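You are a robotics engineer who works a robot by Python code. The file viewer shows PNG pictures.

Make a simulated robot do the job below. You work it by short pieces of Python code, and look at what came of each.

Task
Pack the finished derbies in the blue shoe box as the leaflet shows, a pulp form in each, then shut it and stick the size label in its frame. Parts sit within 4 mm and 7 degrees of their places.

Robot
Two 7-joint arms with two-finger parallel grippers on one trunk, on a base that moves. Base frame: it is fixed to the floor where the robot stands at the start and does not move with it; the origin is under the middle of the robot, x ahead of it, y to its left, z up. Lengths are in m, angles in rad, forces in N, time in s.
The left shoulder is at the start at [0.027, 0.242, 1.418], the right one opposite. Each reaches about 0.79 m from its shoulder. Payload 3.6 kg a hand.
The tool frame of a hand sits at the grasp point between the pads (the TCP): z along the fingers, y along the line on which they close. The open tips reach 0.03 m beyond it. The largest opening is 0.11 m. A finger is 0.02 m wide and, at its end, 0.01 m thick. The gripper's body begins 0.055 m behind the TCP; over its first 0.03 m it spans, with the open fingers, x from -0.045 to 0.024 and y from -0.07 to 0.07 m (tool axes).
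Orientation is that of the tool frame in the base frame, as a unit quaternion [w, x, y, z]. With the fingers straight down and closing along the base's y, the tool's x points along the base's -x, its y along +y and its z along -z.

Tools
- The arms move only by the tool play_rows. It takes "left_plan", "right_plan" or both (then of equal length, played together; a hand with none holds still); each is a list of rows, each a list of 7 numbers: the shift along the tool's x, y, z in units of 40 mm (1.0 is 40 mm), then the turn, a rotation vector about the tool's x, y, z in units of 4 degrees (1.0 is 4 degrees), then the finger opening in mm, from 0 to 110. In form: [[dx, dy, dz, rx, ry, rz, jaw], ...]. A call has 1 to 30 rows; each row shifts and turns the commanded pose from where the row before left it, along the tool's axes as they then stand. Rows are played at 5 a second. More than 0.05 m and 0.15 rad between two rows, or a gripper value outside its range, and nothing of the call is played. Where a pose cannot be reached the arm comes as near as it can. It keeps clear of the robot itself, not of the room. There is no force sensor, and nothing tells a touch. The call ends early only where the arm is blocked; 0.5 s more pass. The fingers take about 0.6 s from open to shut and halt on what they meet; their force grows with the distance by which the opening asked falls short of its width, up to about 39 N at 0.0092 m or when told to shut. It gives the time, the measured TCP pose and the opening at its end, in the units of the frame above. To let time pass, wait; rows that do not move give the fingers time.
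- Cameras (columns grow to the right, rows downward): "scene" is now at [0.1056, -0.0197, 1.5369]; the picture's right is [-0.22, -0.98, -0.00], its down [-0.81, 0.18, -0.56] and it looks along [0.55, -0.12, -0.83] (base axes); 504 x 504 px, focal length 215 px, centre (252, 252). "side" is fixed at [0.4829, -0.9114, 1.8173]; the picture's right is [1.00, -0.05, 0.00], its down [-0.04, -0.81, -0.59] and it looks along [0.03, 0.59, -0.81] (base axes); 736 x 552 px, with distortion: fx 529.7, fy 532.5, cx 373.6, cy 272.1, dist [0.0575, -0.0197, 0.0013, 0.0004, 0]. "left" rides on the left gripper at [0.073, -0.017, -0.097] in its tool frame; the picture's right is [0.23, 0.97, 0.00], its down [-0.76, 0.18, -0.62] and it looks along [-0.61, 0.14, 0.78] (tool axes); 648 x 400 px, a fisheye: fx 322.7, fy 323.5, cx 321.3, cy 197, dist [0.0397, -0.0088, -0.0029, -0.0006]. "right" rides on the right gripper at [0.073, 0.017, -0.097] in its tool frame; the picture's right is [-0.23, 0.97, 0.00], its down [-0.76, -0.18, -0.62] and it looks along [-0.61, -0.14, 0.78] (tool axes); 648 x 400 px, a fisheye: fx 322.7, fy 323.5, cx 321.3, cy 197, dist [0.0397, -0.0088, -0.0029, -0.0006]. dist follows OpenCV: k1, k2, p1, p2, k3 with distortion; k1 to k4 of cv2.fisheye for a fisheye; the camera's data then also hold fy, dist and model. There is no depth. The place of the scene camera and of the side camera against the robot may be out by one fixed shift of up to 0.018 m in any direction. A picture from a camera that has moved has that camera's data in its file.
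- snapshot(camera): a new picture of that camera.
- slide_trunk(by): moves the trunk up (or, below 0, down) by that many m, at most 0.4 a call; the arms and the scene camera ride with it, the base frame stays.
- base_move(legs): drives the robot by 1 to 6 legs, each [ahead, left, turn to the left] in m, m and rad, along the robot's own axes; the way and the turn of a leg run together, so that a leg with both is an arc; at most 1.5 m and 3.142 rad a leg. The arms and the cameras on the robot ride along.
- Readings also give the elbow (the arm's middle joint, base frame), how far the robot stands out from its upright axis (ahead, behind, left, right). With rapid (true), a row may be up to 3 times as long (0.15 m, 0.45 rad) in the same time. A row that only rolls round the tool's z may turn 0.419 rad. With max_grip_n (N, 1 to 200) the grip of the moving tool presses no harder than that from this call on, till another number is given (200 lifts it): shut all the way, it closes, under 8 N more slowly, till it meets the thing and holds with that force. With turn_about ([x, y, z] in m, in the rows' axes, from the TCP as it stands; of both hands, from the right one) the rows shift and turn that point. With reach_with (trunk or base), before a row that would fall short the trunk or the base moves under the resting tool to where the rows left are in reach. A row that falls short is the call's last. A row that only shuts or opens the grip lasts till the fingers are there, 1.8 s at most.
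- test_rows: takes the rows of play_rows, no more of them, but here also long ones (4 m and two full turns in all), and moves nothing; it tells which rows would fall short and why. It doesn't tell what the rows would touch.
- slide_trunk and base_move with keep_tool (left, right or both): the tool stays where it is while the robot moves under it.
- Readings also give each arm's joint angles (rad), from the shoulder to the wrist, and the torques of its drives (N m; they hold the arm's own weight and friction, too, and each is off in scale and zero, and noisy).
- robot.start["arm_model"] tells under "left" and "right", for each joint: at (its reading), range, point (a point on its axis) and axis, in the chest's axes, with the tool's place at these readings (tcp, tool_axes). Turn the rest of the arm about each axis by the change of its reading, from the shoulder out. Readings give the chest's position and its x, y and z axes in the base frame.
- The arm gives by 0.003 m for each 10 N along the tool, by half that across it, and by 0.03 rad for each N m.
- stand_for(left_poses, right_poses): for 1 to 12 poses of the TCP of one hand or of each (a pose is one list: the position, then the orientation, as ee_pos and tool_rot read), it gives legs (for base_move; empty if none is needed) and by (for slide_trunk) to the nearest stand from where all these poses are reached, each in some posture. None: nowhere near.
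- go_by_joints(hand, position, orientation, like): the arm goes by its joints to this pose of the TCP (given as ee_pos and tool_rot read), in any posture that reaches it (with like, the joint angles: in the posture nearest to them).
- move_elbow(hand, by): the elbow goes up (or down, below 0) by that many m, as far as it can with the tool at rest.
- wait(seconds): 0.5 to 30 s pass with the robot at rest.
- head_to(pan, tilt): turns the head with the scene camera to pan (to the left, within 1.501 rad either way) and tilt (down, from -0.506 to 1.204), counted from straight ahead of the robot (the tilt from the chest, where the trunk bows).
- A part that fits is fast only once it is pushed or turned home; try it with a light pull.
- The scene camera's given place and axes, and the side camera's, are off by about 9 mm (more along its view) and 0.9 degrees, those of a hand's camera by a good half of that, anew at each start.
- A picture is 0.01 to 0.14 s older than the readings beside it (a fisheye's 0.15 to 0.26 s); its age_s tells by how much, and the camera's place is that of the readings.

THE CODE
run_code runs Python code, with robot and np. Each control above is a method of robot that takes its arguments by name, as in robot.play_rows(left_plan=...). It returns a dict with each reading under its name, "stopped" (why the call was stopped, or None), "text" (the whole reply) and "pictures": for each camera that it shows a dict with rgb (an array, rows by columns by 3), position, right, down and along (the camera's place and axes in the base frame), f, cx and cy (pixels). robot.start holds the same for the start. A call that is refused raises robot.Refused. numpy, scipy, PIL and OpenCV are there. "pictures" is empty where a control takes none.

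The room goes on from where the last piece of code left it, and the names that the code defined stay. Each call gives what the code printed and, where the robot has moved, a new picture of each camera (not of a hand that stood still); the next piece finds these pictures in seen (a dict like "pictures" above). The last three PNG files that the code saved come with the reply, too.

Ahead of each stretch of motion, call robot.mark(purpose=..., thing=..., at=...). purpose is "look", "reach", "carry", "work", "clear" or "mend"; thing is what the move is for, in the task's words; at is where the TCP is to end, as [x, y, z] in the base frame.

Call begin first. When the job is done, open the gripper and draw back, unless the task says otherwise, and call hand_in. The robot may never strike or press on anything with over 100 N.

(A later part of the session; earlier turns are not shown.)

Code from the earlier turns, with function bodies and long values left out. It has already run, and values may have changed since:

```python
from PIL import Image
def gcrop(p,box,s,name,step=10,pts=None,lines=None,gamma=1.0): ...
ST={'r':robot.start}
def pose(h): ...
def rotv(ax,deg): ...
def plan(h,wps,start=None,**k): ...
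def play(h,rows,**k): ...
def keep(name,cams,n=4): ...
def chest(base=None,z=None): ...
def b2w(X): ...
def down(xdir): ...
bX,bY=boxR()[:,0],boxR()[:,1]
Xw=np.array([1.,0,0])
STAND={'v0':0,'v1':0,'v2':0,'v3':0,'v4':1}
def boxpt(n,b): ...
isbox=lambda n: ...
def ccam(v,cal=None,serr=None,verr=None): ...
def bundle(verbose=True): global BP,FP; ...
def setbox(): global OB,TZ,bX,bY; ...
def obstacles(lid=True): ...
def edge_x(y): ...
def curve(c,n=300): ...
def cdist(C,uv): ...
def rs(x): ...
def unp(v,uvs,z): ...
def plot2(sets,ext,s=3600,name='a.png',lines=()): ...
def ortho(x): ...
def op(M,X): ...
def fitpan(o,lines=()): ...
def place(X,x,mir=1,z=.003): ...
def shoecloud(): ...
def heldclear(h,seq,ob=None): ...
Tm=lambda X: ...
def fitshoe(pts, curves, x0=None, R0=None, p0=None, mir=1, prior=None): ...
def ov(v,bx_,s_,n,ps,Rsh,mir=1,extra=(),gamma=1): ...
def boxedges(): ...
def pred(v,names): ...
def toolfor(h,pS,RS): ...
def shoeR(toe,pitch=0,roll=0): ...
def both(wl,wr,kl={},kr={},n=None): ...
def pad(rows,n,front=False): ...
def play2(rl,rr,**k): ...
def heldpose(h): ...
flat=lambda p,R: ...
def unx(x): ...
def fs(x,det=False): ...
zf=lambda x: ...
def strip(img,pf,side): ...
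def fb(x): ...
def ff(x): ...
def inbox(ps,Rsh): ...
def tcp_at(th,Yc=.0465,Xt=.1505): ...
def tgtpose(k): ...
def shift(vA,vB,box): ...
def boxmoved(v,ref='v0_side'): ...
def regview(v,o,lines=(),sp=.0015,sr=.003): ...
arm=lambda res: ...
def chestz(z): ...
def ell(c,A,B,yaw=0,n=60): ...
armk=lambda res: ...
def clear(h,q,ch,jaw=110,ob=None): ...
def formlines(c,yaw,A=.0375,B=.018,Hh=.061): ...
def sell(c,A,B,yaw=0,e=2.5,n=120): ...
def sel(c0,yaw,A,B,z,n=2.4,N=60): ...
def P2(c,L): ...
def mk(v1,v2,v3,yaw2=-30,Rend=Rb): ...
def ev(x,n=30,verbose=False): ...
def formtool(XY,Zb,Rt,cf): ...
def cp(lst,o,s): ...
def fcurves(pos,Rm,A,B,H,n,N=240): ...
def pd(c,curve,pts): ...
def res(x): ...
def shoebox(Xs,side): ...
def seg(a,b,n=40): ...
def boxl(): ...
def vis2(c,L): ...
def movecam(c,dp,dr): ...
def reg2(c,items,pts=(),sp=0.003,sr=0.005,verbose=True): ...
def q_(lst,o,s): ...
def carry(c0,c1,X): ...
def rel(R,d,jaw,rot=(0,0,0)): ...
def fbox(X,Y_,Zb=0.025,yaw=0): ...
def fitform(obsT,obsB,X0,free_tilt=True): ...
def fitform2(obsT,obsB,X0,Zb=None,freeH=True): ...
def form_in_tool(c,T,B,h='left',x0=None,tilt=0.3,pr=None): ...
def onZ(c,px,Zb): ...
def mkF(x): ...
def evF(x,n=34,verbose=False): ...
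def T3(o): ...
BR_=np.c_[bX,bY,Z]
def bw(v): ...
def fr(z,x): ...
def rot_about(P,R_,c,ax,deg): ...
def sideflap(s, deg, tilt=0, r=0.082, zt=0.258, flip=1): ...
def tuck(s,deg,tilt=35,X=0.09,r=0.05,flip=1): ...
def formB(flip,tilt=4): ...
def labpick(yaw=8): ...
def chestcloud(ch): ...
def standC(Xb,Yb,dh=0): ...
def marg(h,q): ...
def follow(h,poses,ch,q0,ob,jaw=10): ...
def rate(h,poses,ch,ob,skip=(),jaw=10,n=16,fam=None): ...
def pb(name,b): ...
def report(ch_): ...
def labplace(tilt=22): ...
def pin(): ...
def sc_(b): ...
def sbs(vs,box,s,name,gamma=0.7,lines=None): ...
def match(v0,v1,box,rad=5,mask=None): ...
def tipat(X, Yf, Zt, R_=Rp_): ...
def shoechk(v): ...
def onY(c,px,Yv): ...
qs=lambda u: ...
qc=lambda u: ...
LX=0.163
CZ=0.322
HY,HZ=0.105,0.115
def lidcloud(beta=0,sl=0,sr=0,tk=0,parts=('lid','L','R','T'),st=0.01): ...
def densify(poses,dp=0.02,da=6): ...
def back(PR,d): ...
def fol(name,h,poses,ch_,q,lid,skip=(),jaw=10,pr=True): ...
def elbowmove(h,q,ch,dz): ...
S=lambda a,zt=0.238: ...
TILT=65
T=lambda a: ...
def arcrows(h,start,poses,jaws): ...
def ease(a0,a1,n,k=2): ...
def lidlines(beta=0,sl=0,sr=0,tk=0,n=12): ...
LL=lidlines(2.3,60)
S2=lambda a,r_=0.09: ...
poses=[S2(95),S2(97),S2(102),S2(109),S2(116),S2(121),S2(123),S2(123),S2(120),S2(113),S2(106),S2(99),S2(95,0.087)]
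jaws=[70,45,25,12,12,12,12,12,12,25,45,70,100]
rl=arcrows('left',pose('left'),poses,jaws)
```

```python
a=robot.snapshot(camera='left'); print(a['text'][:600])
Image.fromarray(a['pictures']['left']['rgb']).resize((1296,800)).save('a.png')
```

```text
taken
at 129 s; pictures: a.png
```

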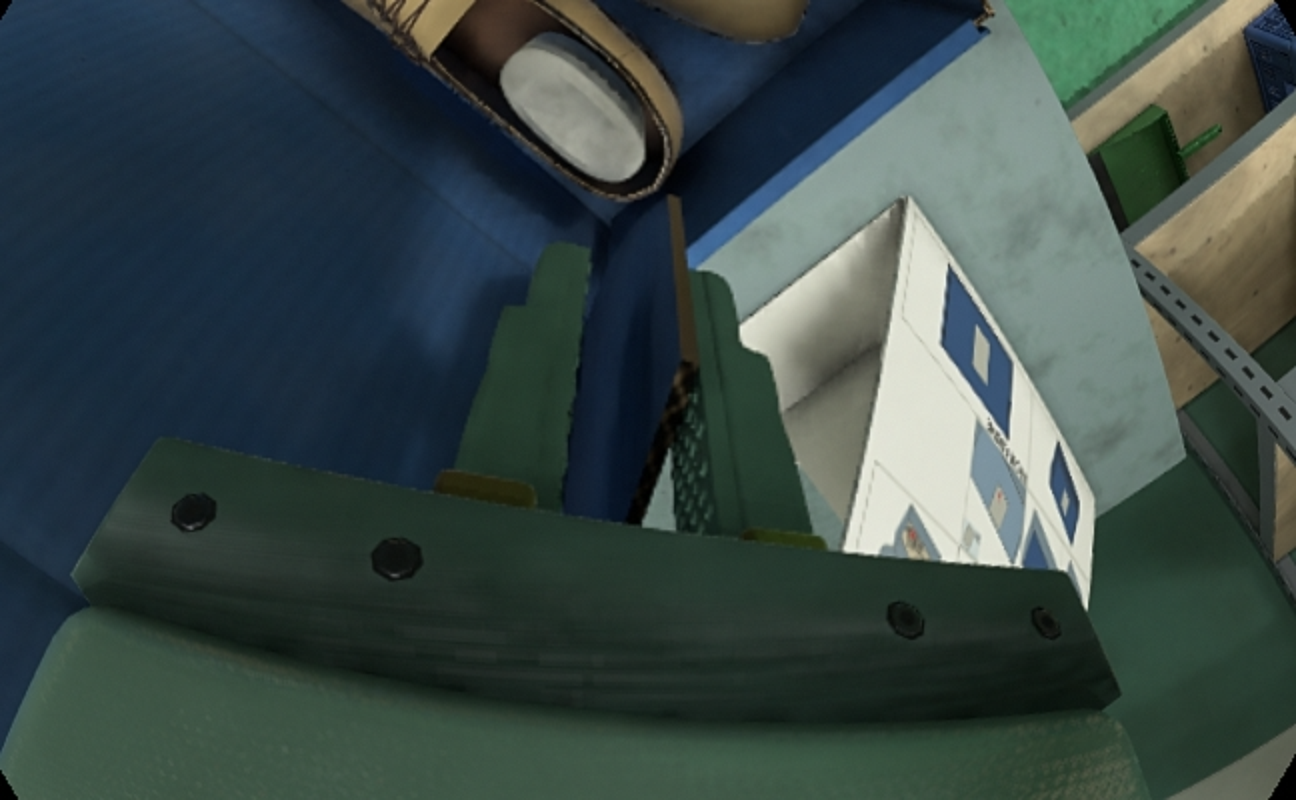

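```python
STAND['v41']=3; keep('v41',['left','side','scene'])
LL=lidlines(-0.5,120)
gcrop(ccam('v41_left'),(260,70,420,280),4,'a.png',gamma=0.5,lines=vis2(ccam('v41_left'),LL.values()))
gcrop(ccam('v41_side'),(335,120,430,250),7,'b.png',gamma=0.7,lines=vis2(ccam('v41_side'),LL.values()))
poses=[S2(120),S2(113),S2(106),S2(99),S2(95,0.087)]
rl=arcrows('left',pose('left'),poses,[14,25,40,60,80])
r=play('left',rl,max_grip_n=200)
```

```text
t 130.6 stopped: None base [0.1464, -0.4752, 0.442] chest [0.1517, -0.4743, 1.473]
left [0.5055, -0.2208, 1.1199] [0.0, -0.098, 0.995, 0.0] open 0.0798 elbow [0.2394, -0.1281, 1.2431] q [0.682, 0.18, -0.808, 1.555, 1.546, -2.426, 1.525] tq [14.51, -1.79, 4.27, 4.3, 0.05, -0.01, 0.02]
at 131 s; pictures: scene, left, side, a.png, b.png
```

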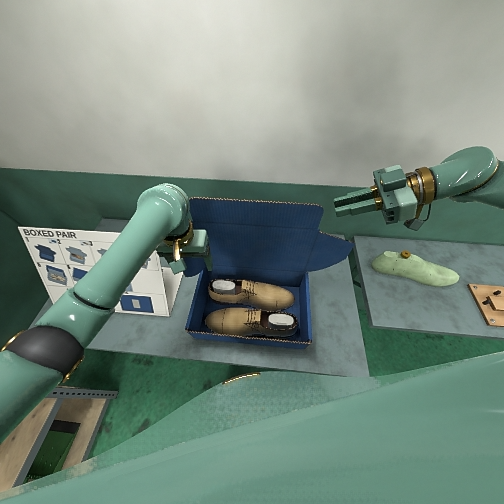

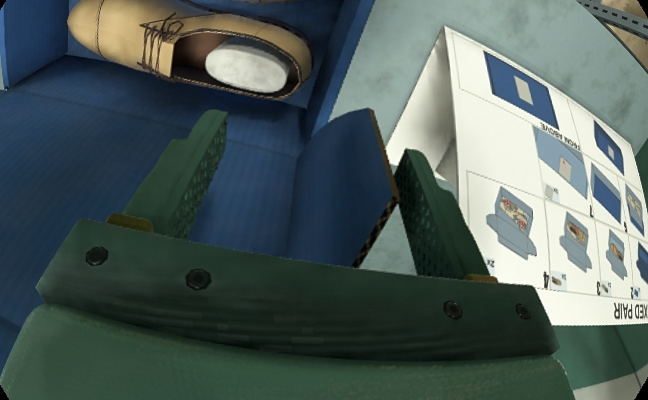

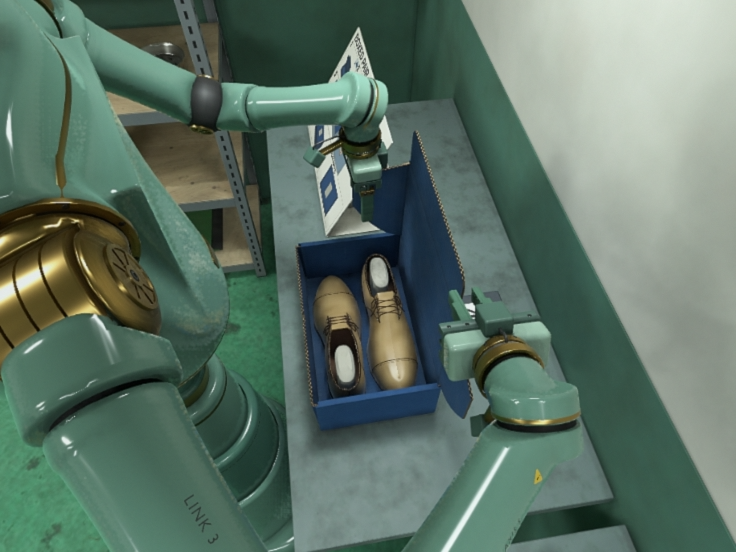

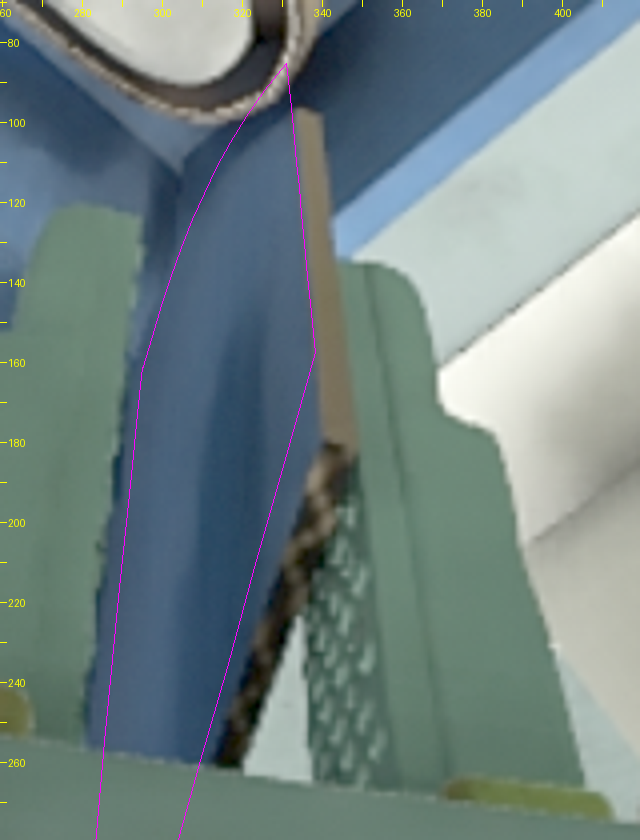

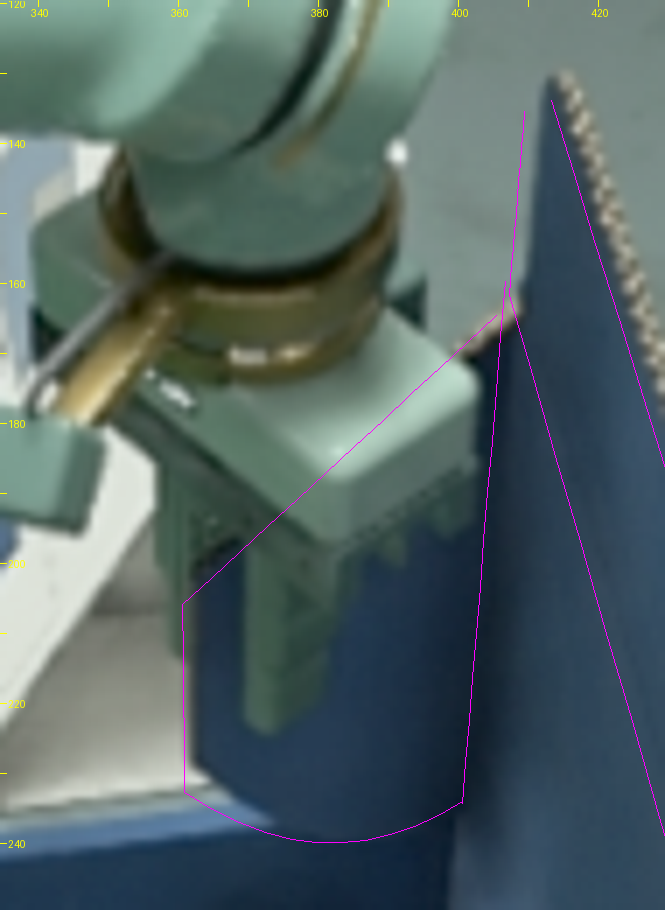

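```python
STAND['v42']=3; keep('v42',['left','side','scene'])
LL=lidlines(-2,80)
gcrop(ccam('v42_left'),(270,80,450,290),5,'a.png',gamma=0.5,lines=vis2(ccam('v42_left'),LL.values()))
gcrop(ccam('v42_side'),(335,120,430,250),7,'b.png',gamma=0.7,lines=vis2(ccam('v42_side'),LL.values()))
gcrop(ccam('v42_scene'),(150,180,360,290),6,'c.png',gamma=0.6,lines=vis2(ccam('v42_scene'),LL.values()))
```

```text
at 131 s; pictures: a.png, b.png, c.png
```

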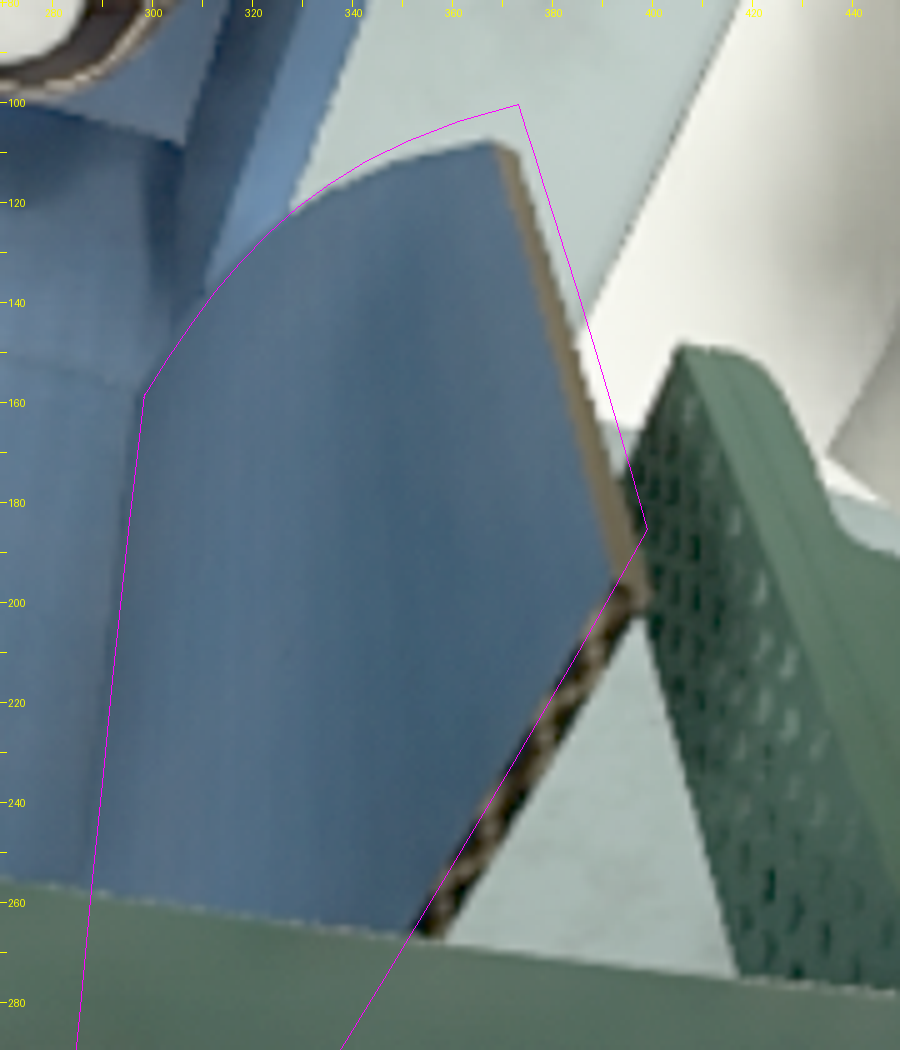

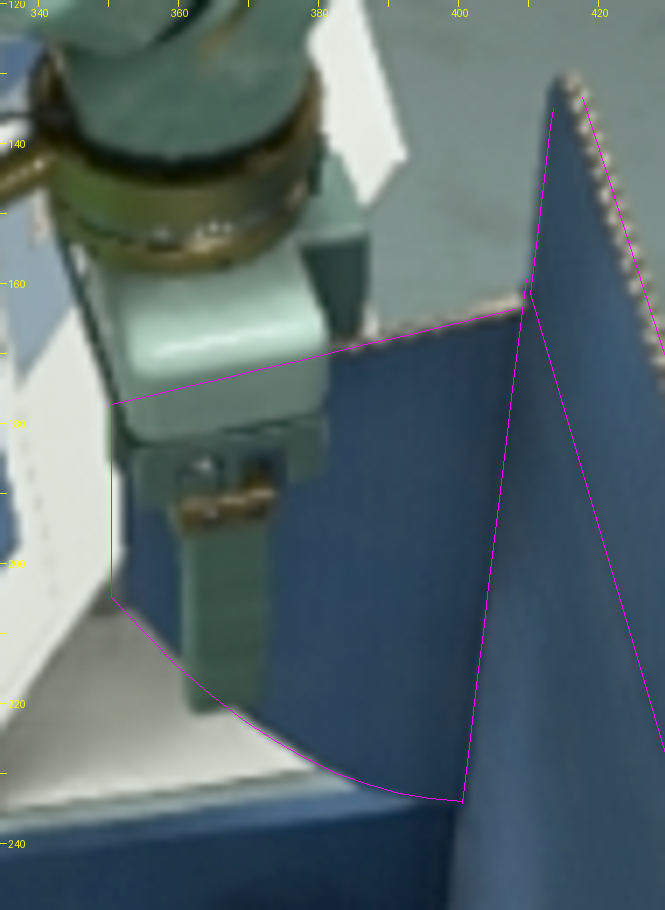

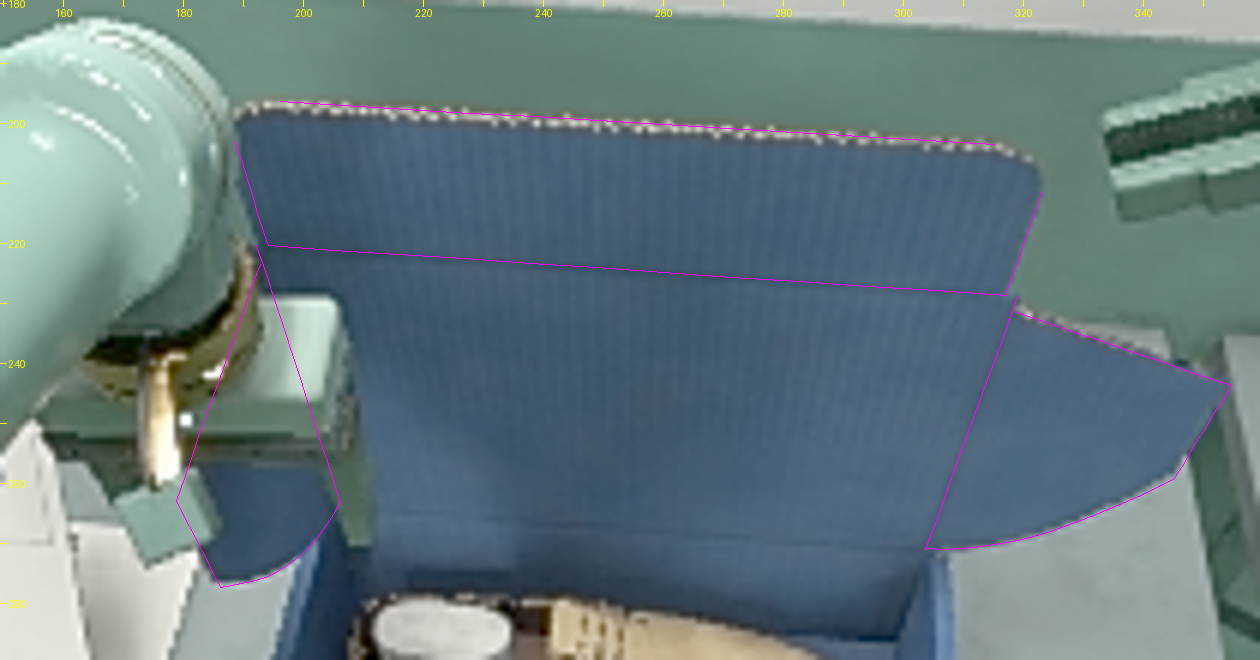

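```python
S2=lambda a,r_=0.086: sideflap(-1,a,tilt=0,r=r_,zt=0.24,flip=1)
poses=[S2(a) for a in (98,104,111,118,124,128,130,130)]
rl=arcrows('left',pose('left'),poses,[55,30,12,12,12,12,12,12])
robot.mark(purpose='work',thing='side flap of the shoe box',at=[float(v) for v in S2(130)[0]])
r=play('left',rl)
STAND['v43']=3; keep('v43',['left','side'])
def lidlines(beta=0,sl=0,sr=0,tk=0,n=12,FL=0.1025):
    def ln(a,b): return np.array(a,float)+(np.array(b,float)-np.array(a,float))*np.linspace(0,1,n)[:,None]
    y=0.105; L={}
    def sf(s,a,r_,z): return [s*(LX+r_*np.cos(np.radians(a))),y-r_*np.sin(np.radians(a)),z]
    def tf(x,r_): return [x,y-r_*np.sin(np.radians(tk)),CZ+r_*np.cos(np.radians(tk))]
    for s,a,k in ((-1,sl,'L'),(1,sr,'R')):
        L[k+'top']=ln(sf(s,a,0.002,0.312),sf(s,a,FL,0.274)); L[k+'tip']=ln(sf(s,a,FL,0.274),sf(s,a,FL,0.201))
        L[k+'cr']=ln(sf(s,a,0,0.118),sf(s,a,0,0.322))
        L[k+'low']=np.array([sf(s,a,r_,0.119+0.082*(r_/FL)**2) for r_ in np.linspace(0,FL,n)])
    L['Tcr']=ln(tf(-0.158,0),tf(0.158,0)); L['Ttop']=ln(tf(-0.135,0.08),tf(0.135,0.08))
    L['TL']=ln(tf(-0.158,0),tf(-0.158,0.058)); L['TR']=ln(tf(0.158,0),tf(0.158,0.058))
    c0=np.array([0,HY,HZ]); M=rotv(Xw,beta)
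    return {k:b2w(np.zeros(3))+(c0+(v-c0)@M.T)@BR_.T for k,v in L.items()}
LL=lidlines(-2,125)
gcrop(ccam('v43_left'),(260,70,420,280),4,'a.png',gamma=0.5,lines=vis2(ccam('v43_left'),LL.values()))
gcrop(ccam('v43_side'),(335,120,430,250),7,'b.png',gamma=0.7,lines=vis2(ccam('v43_side'),LL.values()))
```

```text
t 132.4 stopped: None base [0.1464, -0.4752, 0.442] chest [0.1513, -0.4743, 1.4729]
left [0.5324, -0.2621, 1.1211] [0.004, -0.398, 0.917, 0.001] open 0.0129 elbow [0.2673, -0.1648, 1.2478] q [0.716, 0.037, -0.826, 1.426, 1.45, -2.398, 2.142] tq [15.43, -4.32, 3.94, 4.81, 0.14, 0.39, -0.05]
at 132 s; pictures: scene, left, side, a.png, b.png
```

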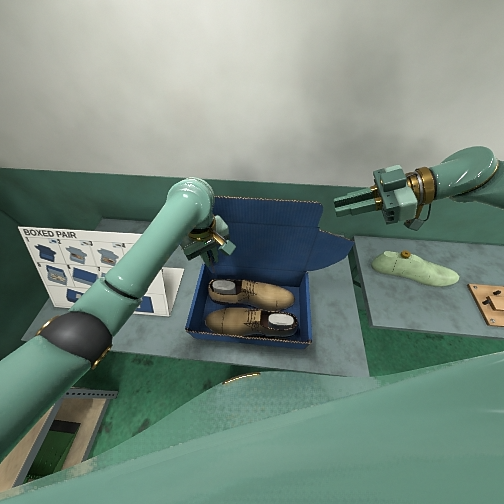

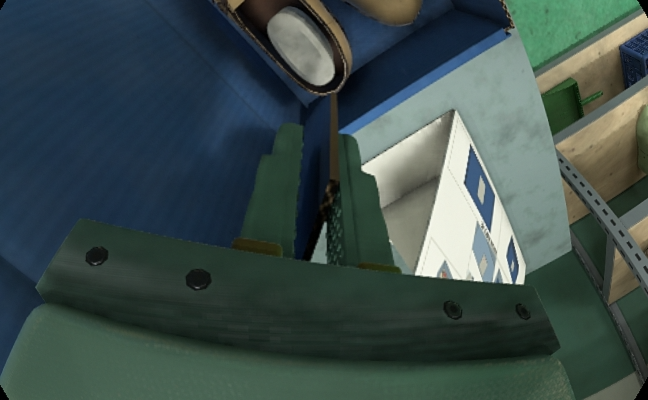

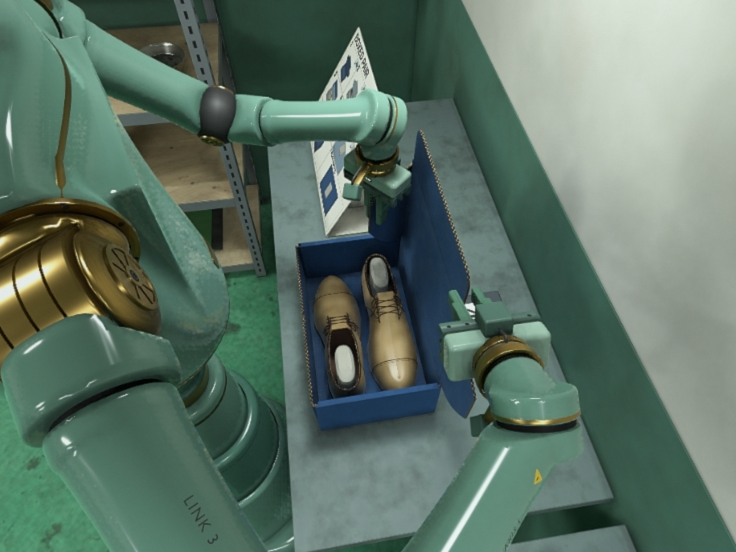

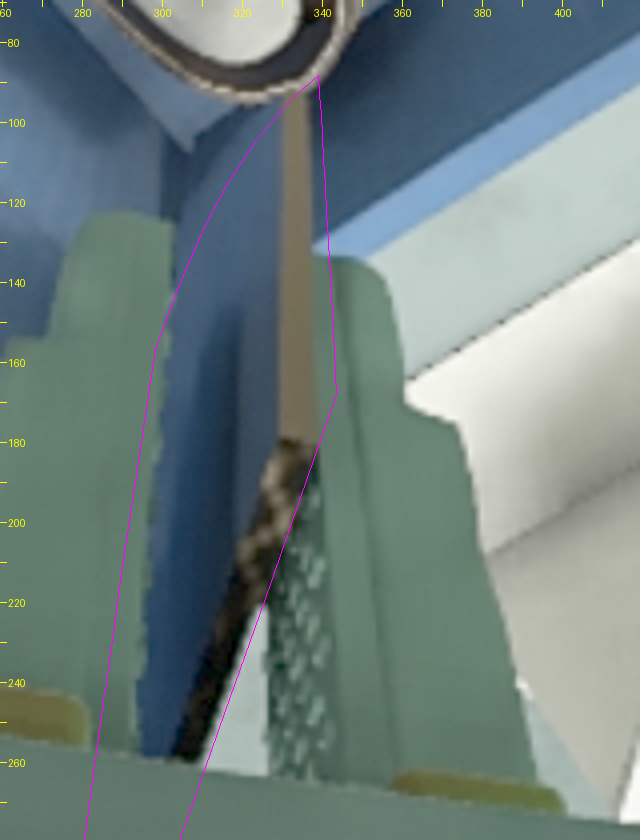

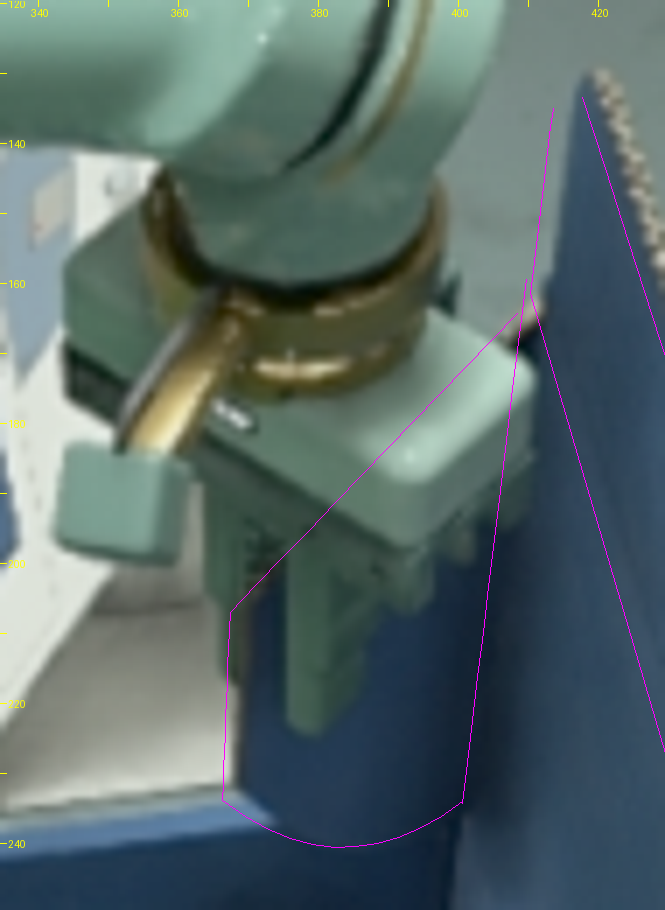

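```python
poses=[S2(a) for a in (127,120,112,104,97,93)]
poses+=[(poses[-1][0]+[0,0,dz]+bw([0,-dy,0]),poses[-1][1]) for dz,dy in ((0.015,0),(0.045,0.003),(0.07,0.008))]
rl=arcrows('left',pose('left'),poses,[12,14,18,24,30,32,32,32,32])
robot.mark(purpose='clear',thing='side flap of the shoe box',at=[float(v) for v in poses[-1][0]])
r=play('left',rl)
STAND['v44']=3; keep('v44',['left','right','side','scene'])
LL=lidlines(-2,88)
gcrop(ccam('v44_left'),(250,20,420,280),4,'a.png',gamma=0.5,lines=vis2(ccam('v44_left'),LL.values()))
gcrop(ccam('v44_side'),(335,120,480,430),3.6,'b.png',gamma=0.7,lines=vis2(ccam('v44_side'),LL.values()))
gcrop(ccam('v44_right'),(250,0,420,200),5,'c.png',gamma=0.6,lines=vis2(ccam('v44_right'),LL.values()))
```

```text
t 134.7 stopped: None base [0.1464, -0.4752, 0.442] chest [0.1516, -0.474, 1.4719]
left [0.498, -0.2172, 1.1935] [-0.002, -0.079, 0.997, 0.0] open 0.0317 elbow [0.2612, -0.0705, 1.3052] q [0.944, 0.328, -1.012, 1.688, 1.929, -2.452, 1.747] tq [15.97, -1.1, 6.26, 2.82, 0.16, 0.07, -0.08]
at 135 s; pictures: scene, left, side, a.png, b.png, c.png
```

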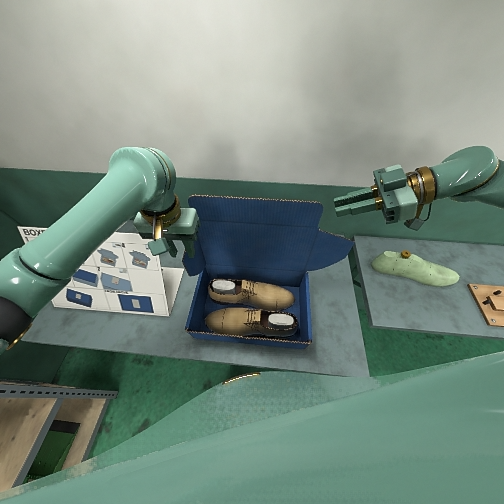

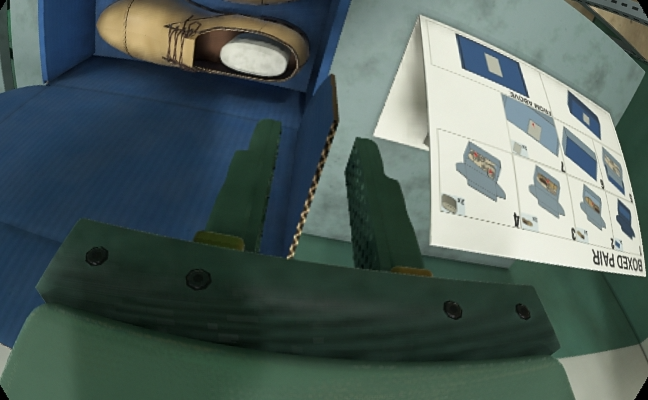

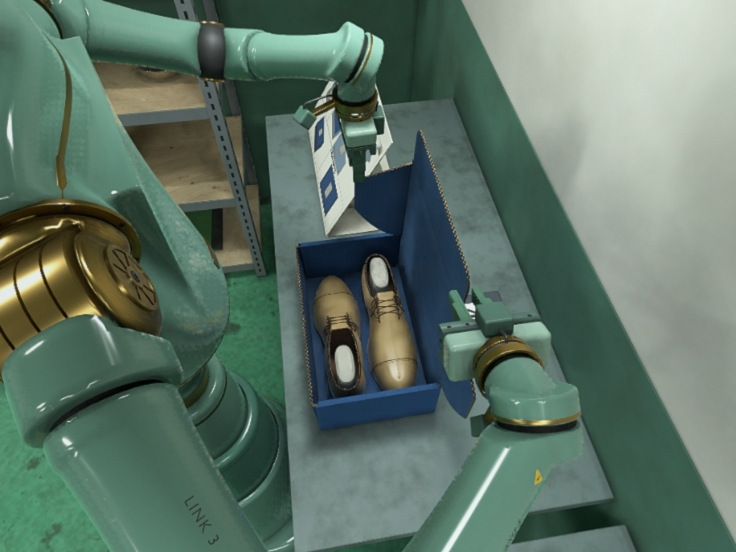

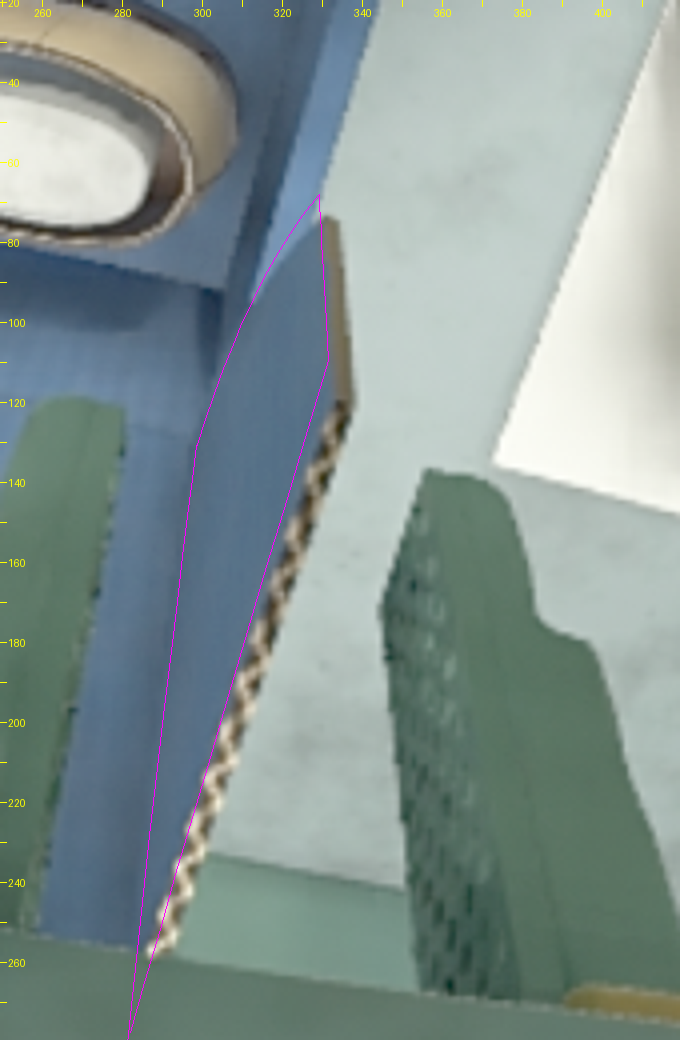

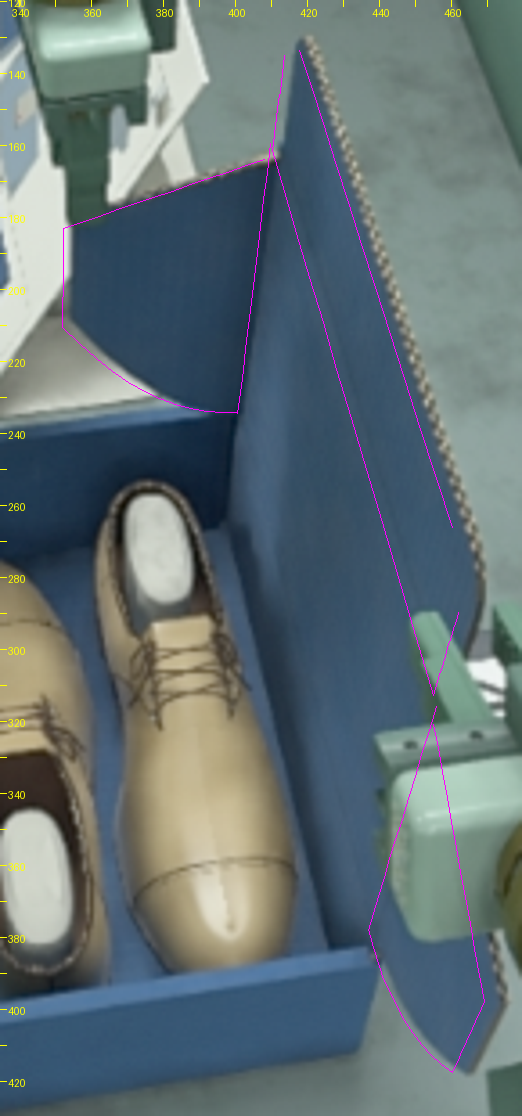

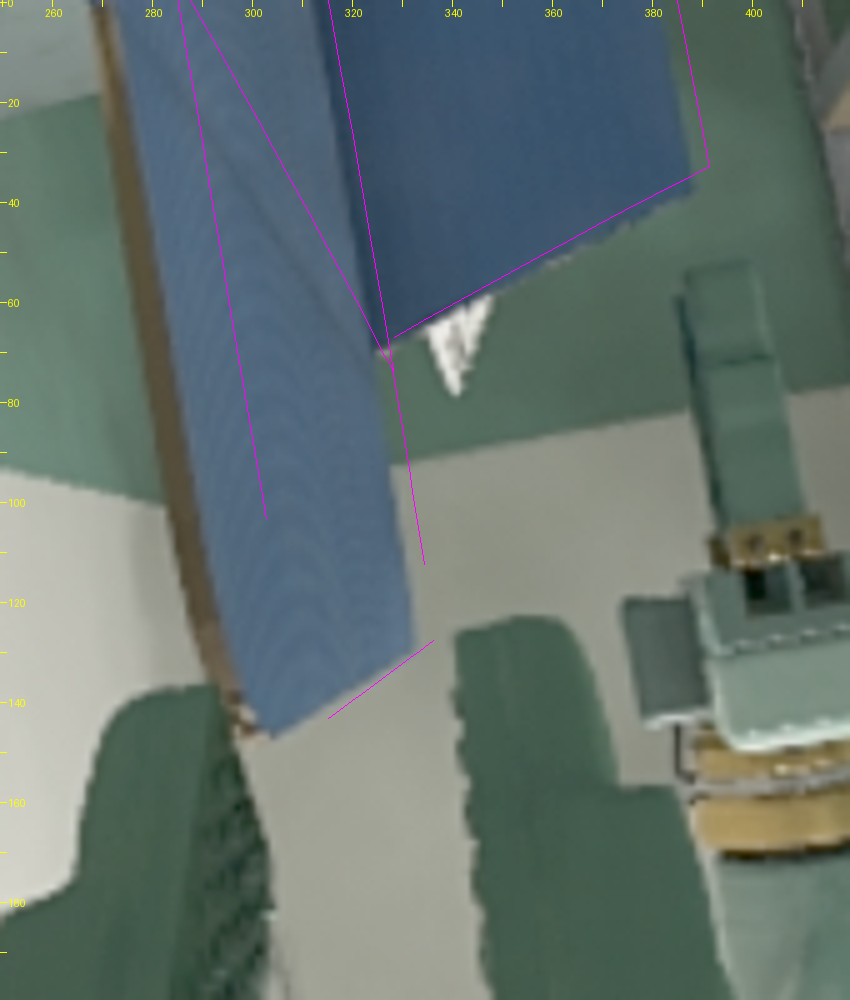

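```python
def lidrot(PR,beta): return rot_about(PR[0],PR[1],b2w(np.array([0,HY,HZ])),bX,beta)
LY=0.105
def TB(a,beta): return lidrot(tuck(1,a,tilt=TILT,X=0.122,r=0.054,flip=1),beta)
angs=ease(0,114,17); bet=np.linspace(-3.3,-1,17)
posesR=[back(TB(0,-3.3),0.056),back(TB(0,-3.3),0.04),back(TB(0,-3.3),0.016),TB(0,-3.3)]+[TB(a,b) for a,b in zip(angs,bet)]
jawsR=[22,22,18,7]+[7]*17
rr=arcrows('right',pose('right'),posesR,jawsR); print(np.round(np.abs(np.array(rr)).max(0),2))
fol('fold','right',[pose('right')]+posesR,chest(),np.array(ST['r']['right_joint angles']),lidcloud(beta=-1,sl=87,parts=('lid','L','R')))
t=robot.test_rows(right_plan=[[float(v) for v in x] for x in rr]); print(t['text'][:500])
RLd=down(-bY)
def push(beta,rho=0.165,X=-0.11,gap=0.0):
    # left hand, vertical, the front edge of its tips on the lid's outer face
    b=np.radians(beta); c=np.array([X,HY-rho*np.sin(b)+(0.0018+gap)*np.cos(b),HZ+rho*np.cos(b)+(0.0018+gap)*np.sin(b)])
    return b2w(c)-RLd@np.array([0.010,0,0.03]),RLd
wait=(b2w(np.array([-0.135,0.06,0.465])),RLd)
PL0=pose('left')
q=fol('wait','left',[PL0,(PL0[0]+[0,0,0.09],PL0[1]),wait],chest(),np.array(ST['r']['left_joint angles']),lidcloud(beta=-3,sl=87))[0]
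st=(push(0)[0]+0.016*bY,RLd)
q=fol('behind','left',[wait,(st[0]+[0,0,0.08],RLd),st],chest(),q,lidcloud(beta=-2,sl=87,tk=71))[0]
q=fol('close','left',[push(b) for b in np.linspace(0,90,16)],chest(),q,None)[0]
```

```text
[ 0.02  0.37  0.6   0.82  0.06  1.75 22.  ]
  fold     err 0.0001 lim 0.35 dq 0.16 [-0.3  0.4  0.1  1.8 -1.1  1.  -1. ] [(0.014, 'cam-lid'), (0.035, 'fing-lid')]
every row is in reach
  wait     err 0.0000 lim 0.31 dq 0.07 [ 1.3  0.2 -1.1  1.5  2.3 -2.5  1.8] [(0.027, 'fing-lid'), (0.058, 'body-lid')]
  behind   err 0.0000 lim 0.28 dq 0.13 [ 1.1 -0.1 -0.9  0.9  1.4 -2.1  1.1] [(0.009, 'fing-lid'), (0.039, 'body-lid')]
  close    err 0.0000 lim 0.33 dq 0.13 [ 0.5  0.2 -1.   1.5  1.2 -2.   1.3] [(0.042, 'fing-box'), (0.088, 'body-box')]
at 135 s; pictures: scene, side
```

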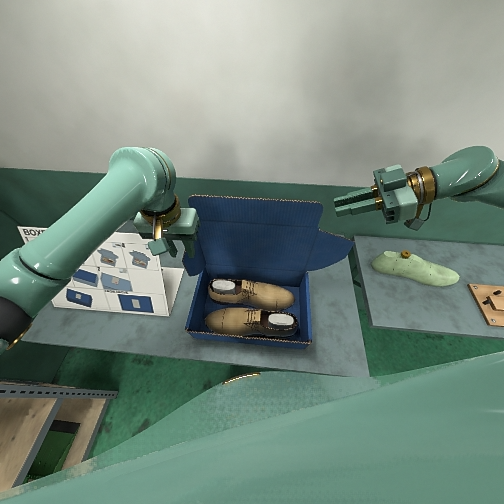

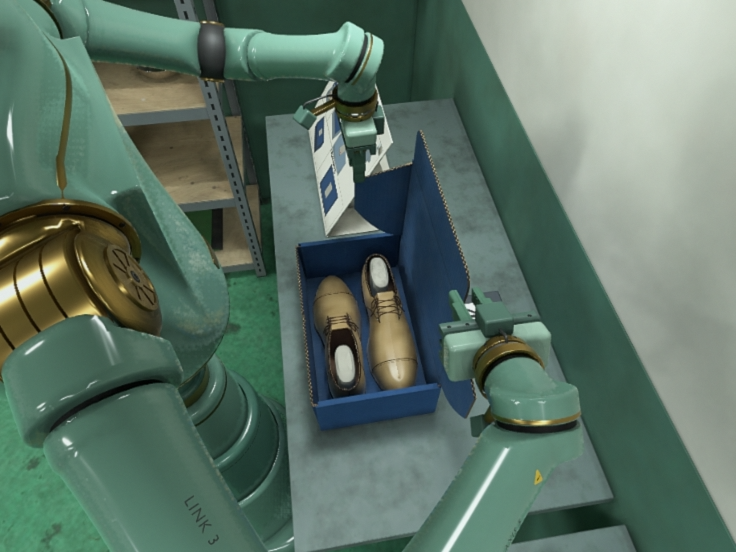

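```python
rl=[list(v) for v in plan('left',[(PL0[0]+[0,0,0.09],PL0[1],20),(*wait,0)],n=9,blend=0.03)]
rl+=[[0]*6+[0]]*(len(rr)-len(rl))
robot.mark(purpose='work',thing='tuck flap of the shoe box',at=[float(v) for v in posesR[-1][0]])
r=play2(rl,rr)
STAND['v45']=3; keep('v45',['left','right','side','scene'])
```

```text
t 140.0 stopped: None base [0.1464, -0.4752, 0.442] chest [0.1501, -0.4748, 1.474]
left [0.5477, -0.2356, 1.3153] [0.002, -0.06, 0.998, 0.002] open 0.0001 elbow [0.321, -0.0734, 1.4176] q [1.363, 0.232, -1.155, 1.478, 2.258, -2.45, 1.782] tq [17.82, -0.96, 6.92, 1.18, -0.01, 0.01, -0.04]
right [0.5641, -0.519, 1.1498] [0.727, -0.64, -0.026, -0.249] open 0.0085 elbow [0.2548, -0.8157, 1.1889] q [-0.335, 0.36, 0.047, 1.758, -1.114, 1.026, -1.004] tq [-0.55, 3.52, 0.53, 1.22, -1.21, -1.17, 0.09]
at 140 s; pictures: scene, right, left, side
```

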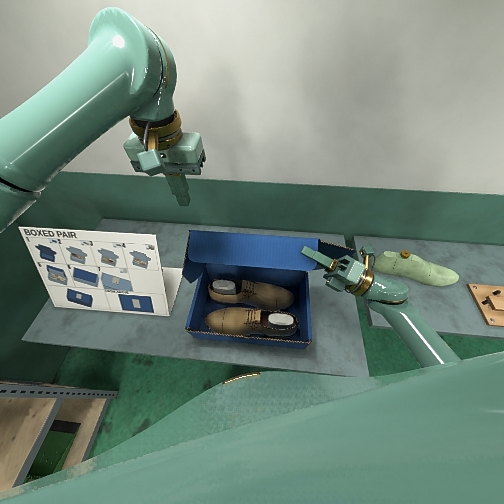

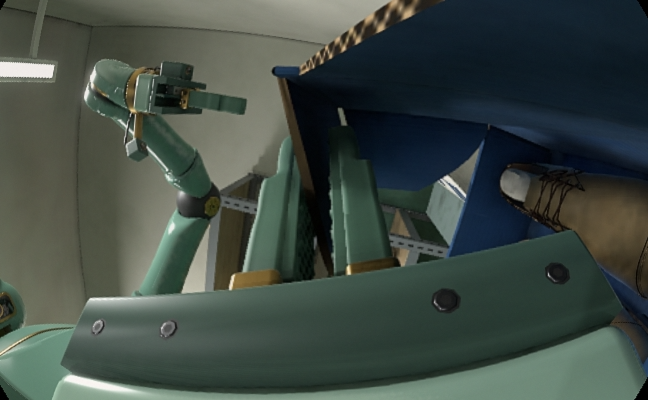

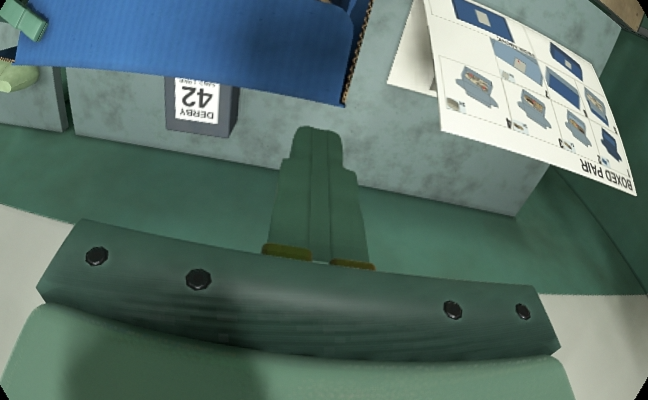

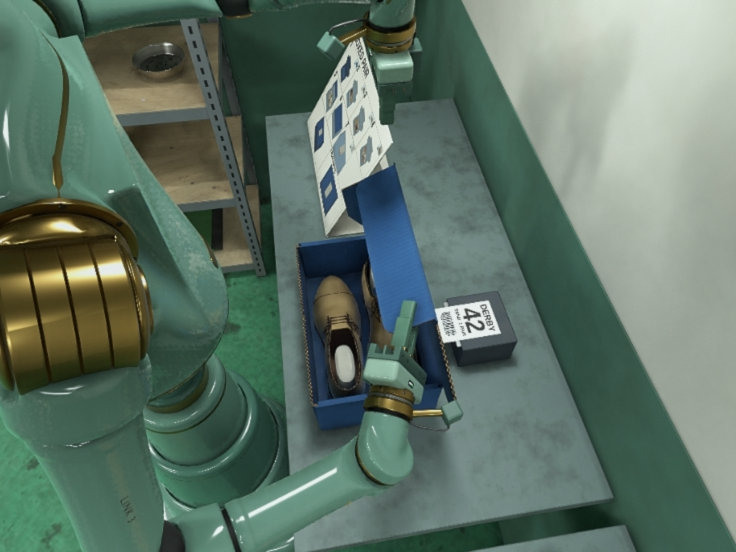

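```python
LL=lidlines(6,87,0,95)
gcrop(ccam('v45_side'),(330,150,480,440),4,'a.png',gamma=0.7,lines=vis2(ccam('v45_side'),LL.values()))
gcrop(ccam('v45_scene'),(170,215,370,295),6,'b.png',gamma=0.6,lines=vis2(ccam('v45_scene'),LL.values()))
gcrop(ccam('v45_right'),(240,0,500,290),4,'c.png',gamma=0.5,lines=vis2(ccam('v45_right'),LL.values()))
```

```text
at 140 s; pictures: a.png, b.png, c.png
```

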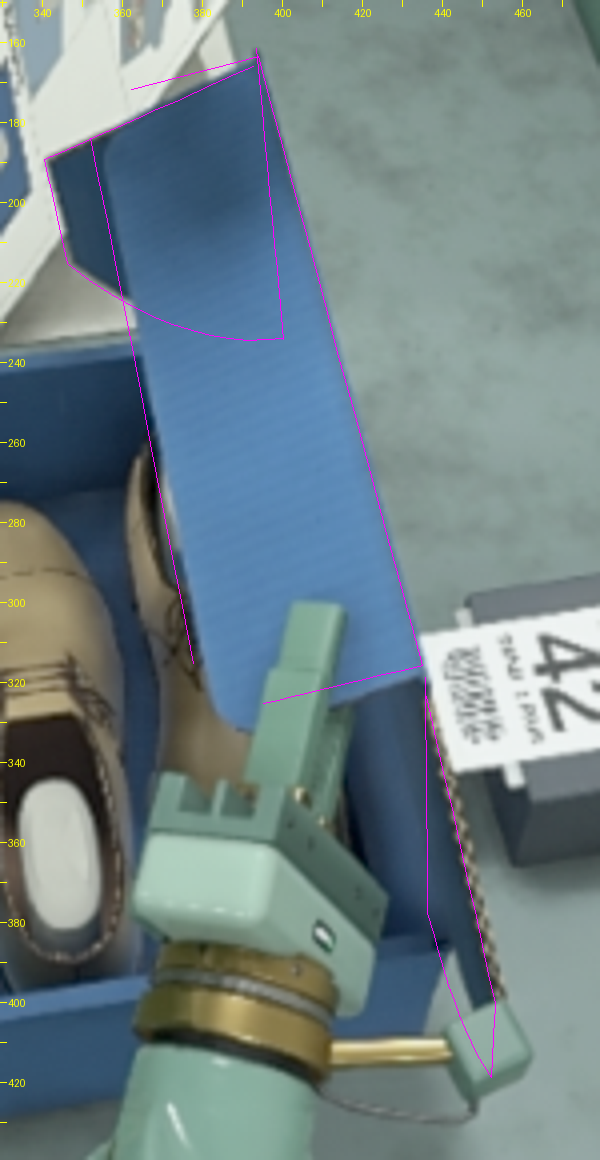

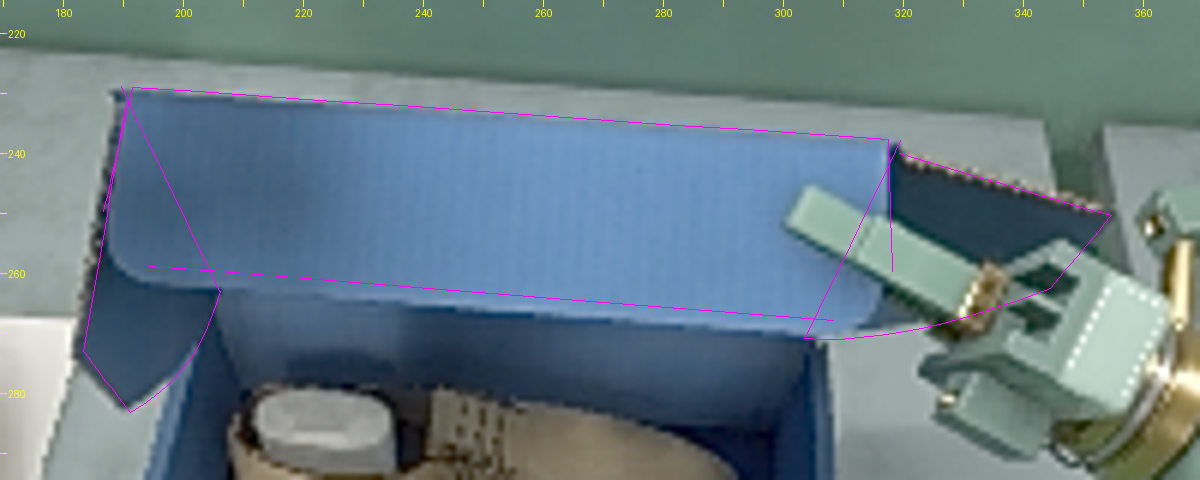

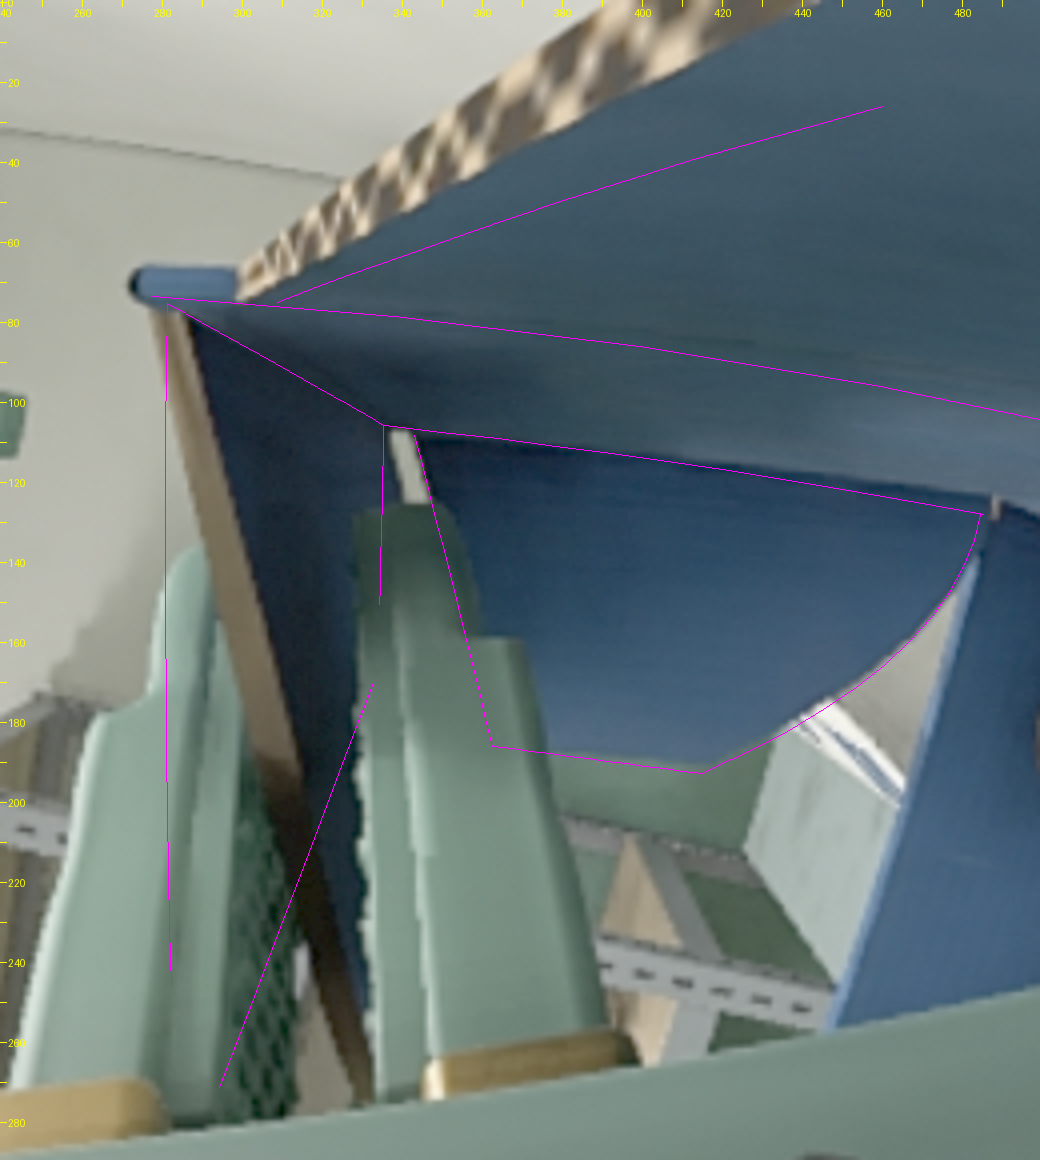

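```python
PR0=pose('right'); cr=b2w(np.array([0,HY-0.207*np.sin(np.radians(6)),HZ+0.207*np.cos(np.radians(6))]))
un=[rot_about(PR0[0],PR0[1],cr,bX,-a) for a in (4,11,18,24,28)]
def spush(th,beta,psi=None,rc=0.08,zc=0.218,gap=0.0):
    if psi is None: psi=-5+25*th/126
    t=np.radians(th); rad=np.array([np.cos(t),-np.sin(t),0]); n=np.array([-np.sin(t),-np.cos(t),0])
    zd=np.array([-np.cos(np.radians(psi)),np.sin(np.radians(psi)),0]); R_=fr(bw(zd),bY); xb=BR_.T@R_[:,0]
    c=np.array([LX,0.105,zc])+rad*rc-n*(0.0018+gap+0.01*abs(xb@n))
    c0=np.array([0,HY,HZ]); c=c0+rotv(Xw,beta)@(c-c0)
    return b2w(c)-0.03*R_[:,2],R_
beh=spush(0,0,gap=0.008)
R_=beh[1]
mid1=back(un[-1],0.055); mid2=(beh[0]+bw([0.03,-0.02,0.10]),R_); mid3=(beh[0]+bw([0.015,0.003,0.06]),R_)
q=fol('release','right',[PR0]+un+[mid1],chest(),np.array(ST['r']['right_joint angles']),lidcloud(beta=6,sl=87,parts=('lid','L','R')))[0]
q=fol('round','right',[mid1,mid2,mid3,beh],chest(),q,lidcloud(beta=5,sl=87,tk=75))[0]
q=fol('push','right',[spush(a,4) for a in np.linspace(0,128,17)],chest(),q,lidcloud(beta=4,sl=87,tk=75,parts=('lid','T')))[0]
rr=arcrows('right',PR0,un,[10,14,18,22,24])
rr2=plan('right',[(*mid1,24),(*mid2,6),(*mid3,0),(*beh,0)],start=un[-1],blend=0.03,v=0.035) if True else None
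print(len(rr2)); print(np.round(rr2,2))
```

```text
release  err 0.0000 lim 0.50 dq 0.13 [-0.6  0.6  0.1  2.  -1.1  0.8 -0.3] [(0.004, 'cam-lid'), (0.015, 'fing-lid')]
  round    err 0.0001 lim 0.23 dq 0.27 [ 0.6  0.6 -0.6  0.3 -1.5  2.3 -1.6] [(0.01, 'fing-lid'), (0.047, 'body-lid')]
  push     err 0.0000 lim 0.54 dq 0.15 [-0.3  0.4 -0.1  1.6 -1.1  1.  -0.8] [(0.045, 'body-box'), (0.056, 'fing-lid')]
11
[[ 0.   -0.   -0.39  0.    0.    0.   11.86]
 [ 0.09 -0.   -0.77  0.   -0.22 -0.03 20.43]
 [ 0.54 -0.03 -0.5   0.   -1.32 -0.2  20.33]
 [ 0.6  -0.02 -0.35  0.   -1.53 -0.23 16.69]
 [ 0.56 -0.01 -0.41  0.   -1.53 -0.23 13.04]
 [ 0.52 -0.01 -0.47  0.   -1.53 -0.23  9.4 ]
 [ 0.55  0.25 -0.35  0.   -1.32 -0.2   4.75]
 [ 0.37  0.66  0.17  0.   -0.1  -0.02  1.09]
 [ 0.09  0.75  0.2   0.    0.    0.    0.  ]
 [-0.02  0.57  0.14  0.    0.    0.    0.  ]
 [-0.01  0.27  0.07  0.    0.    0.    0.  ]]
at 140 s; pictures: none, as the robot has not moved
```

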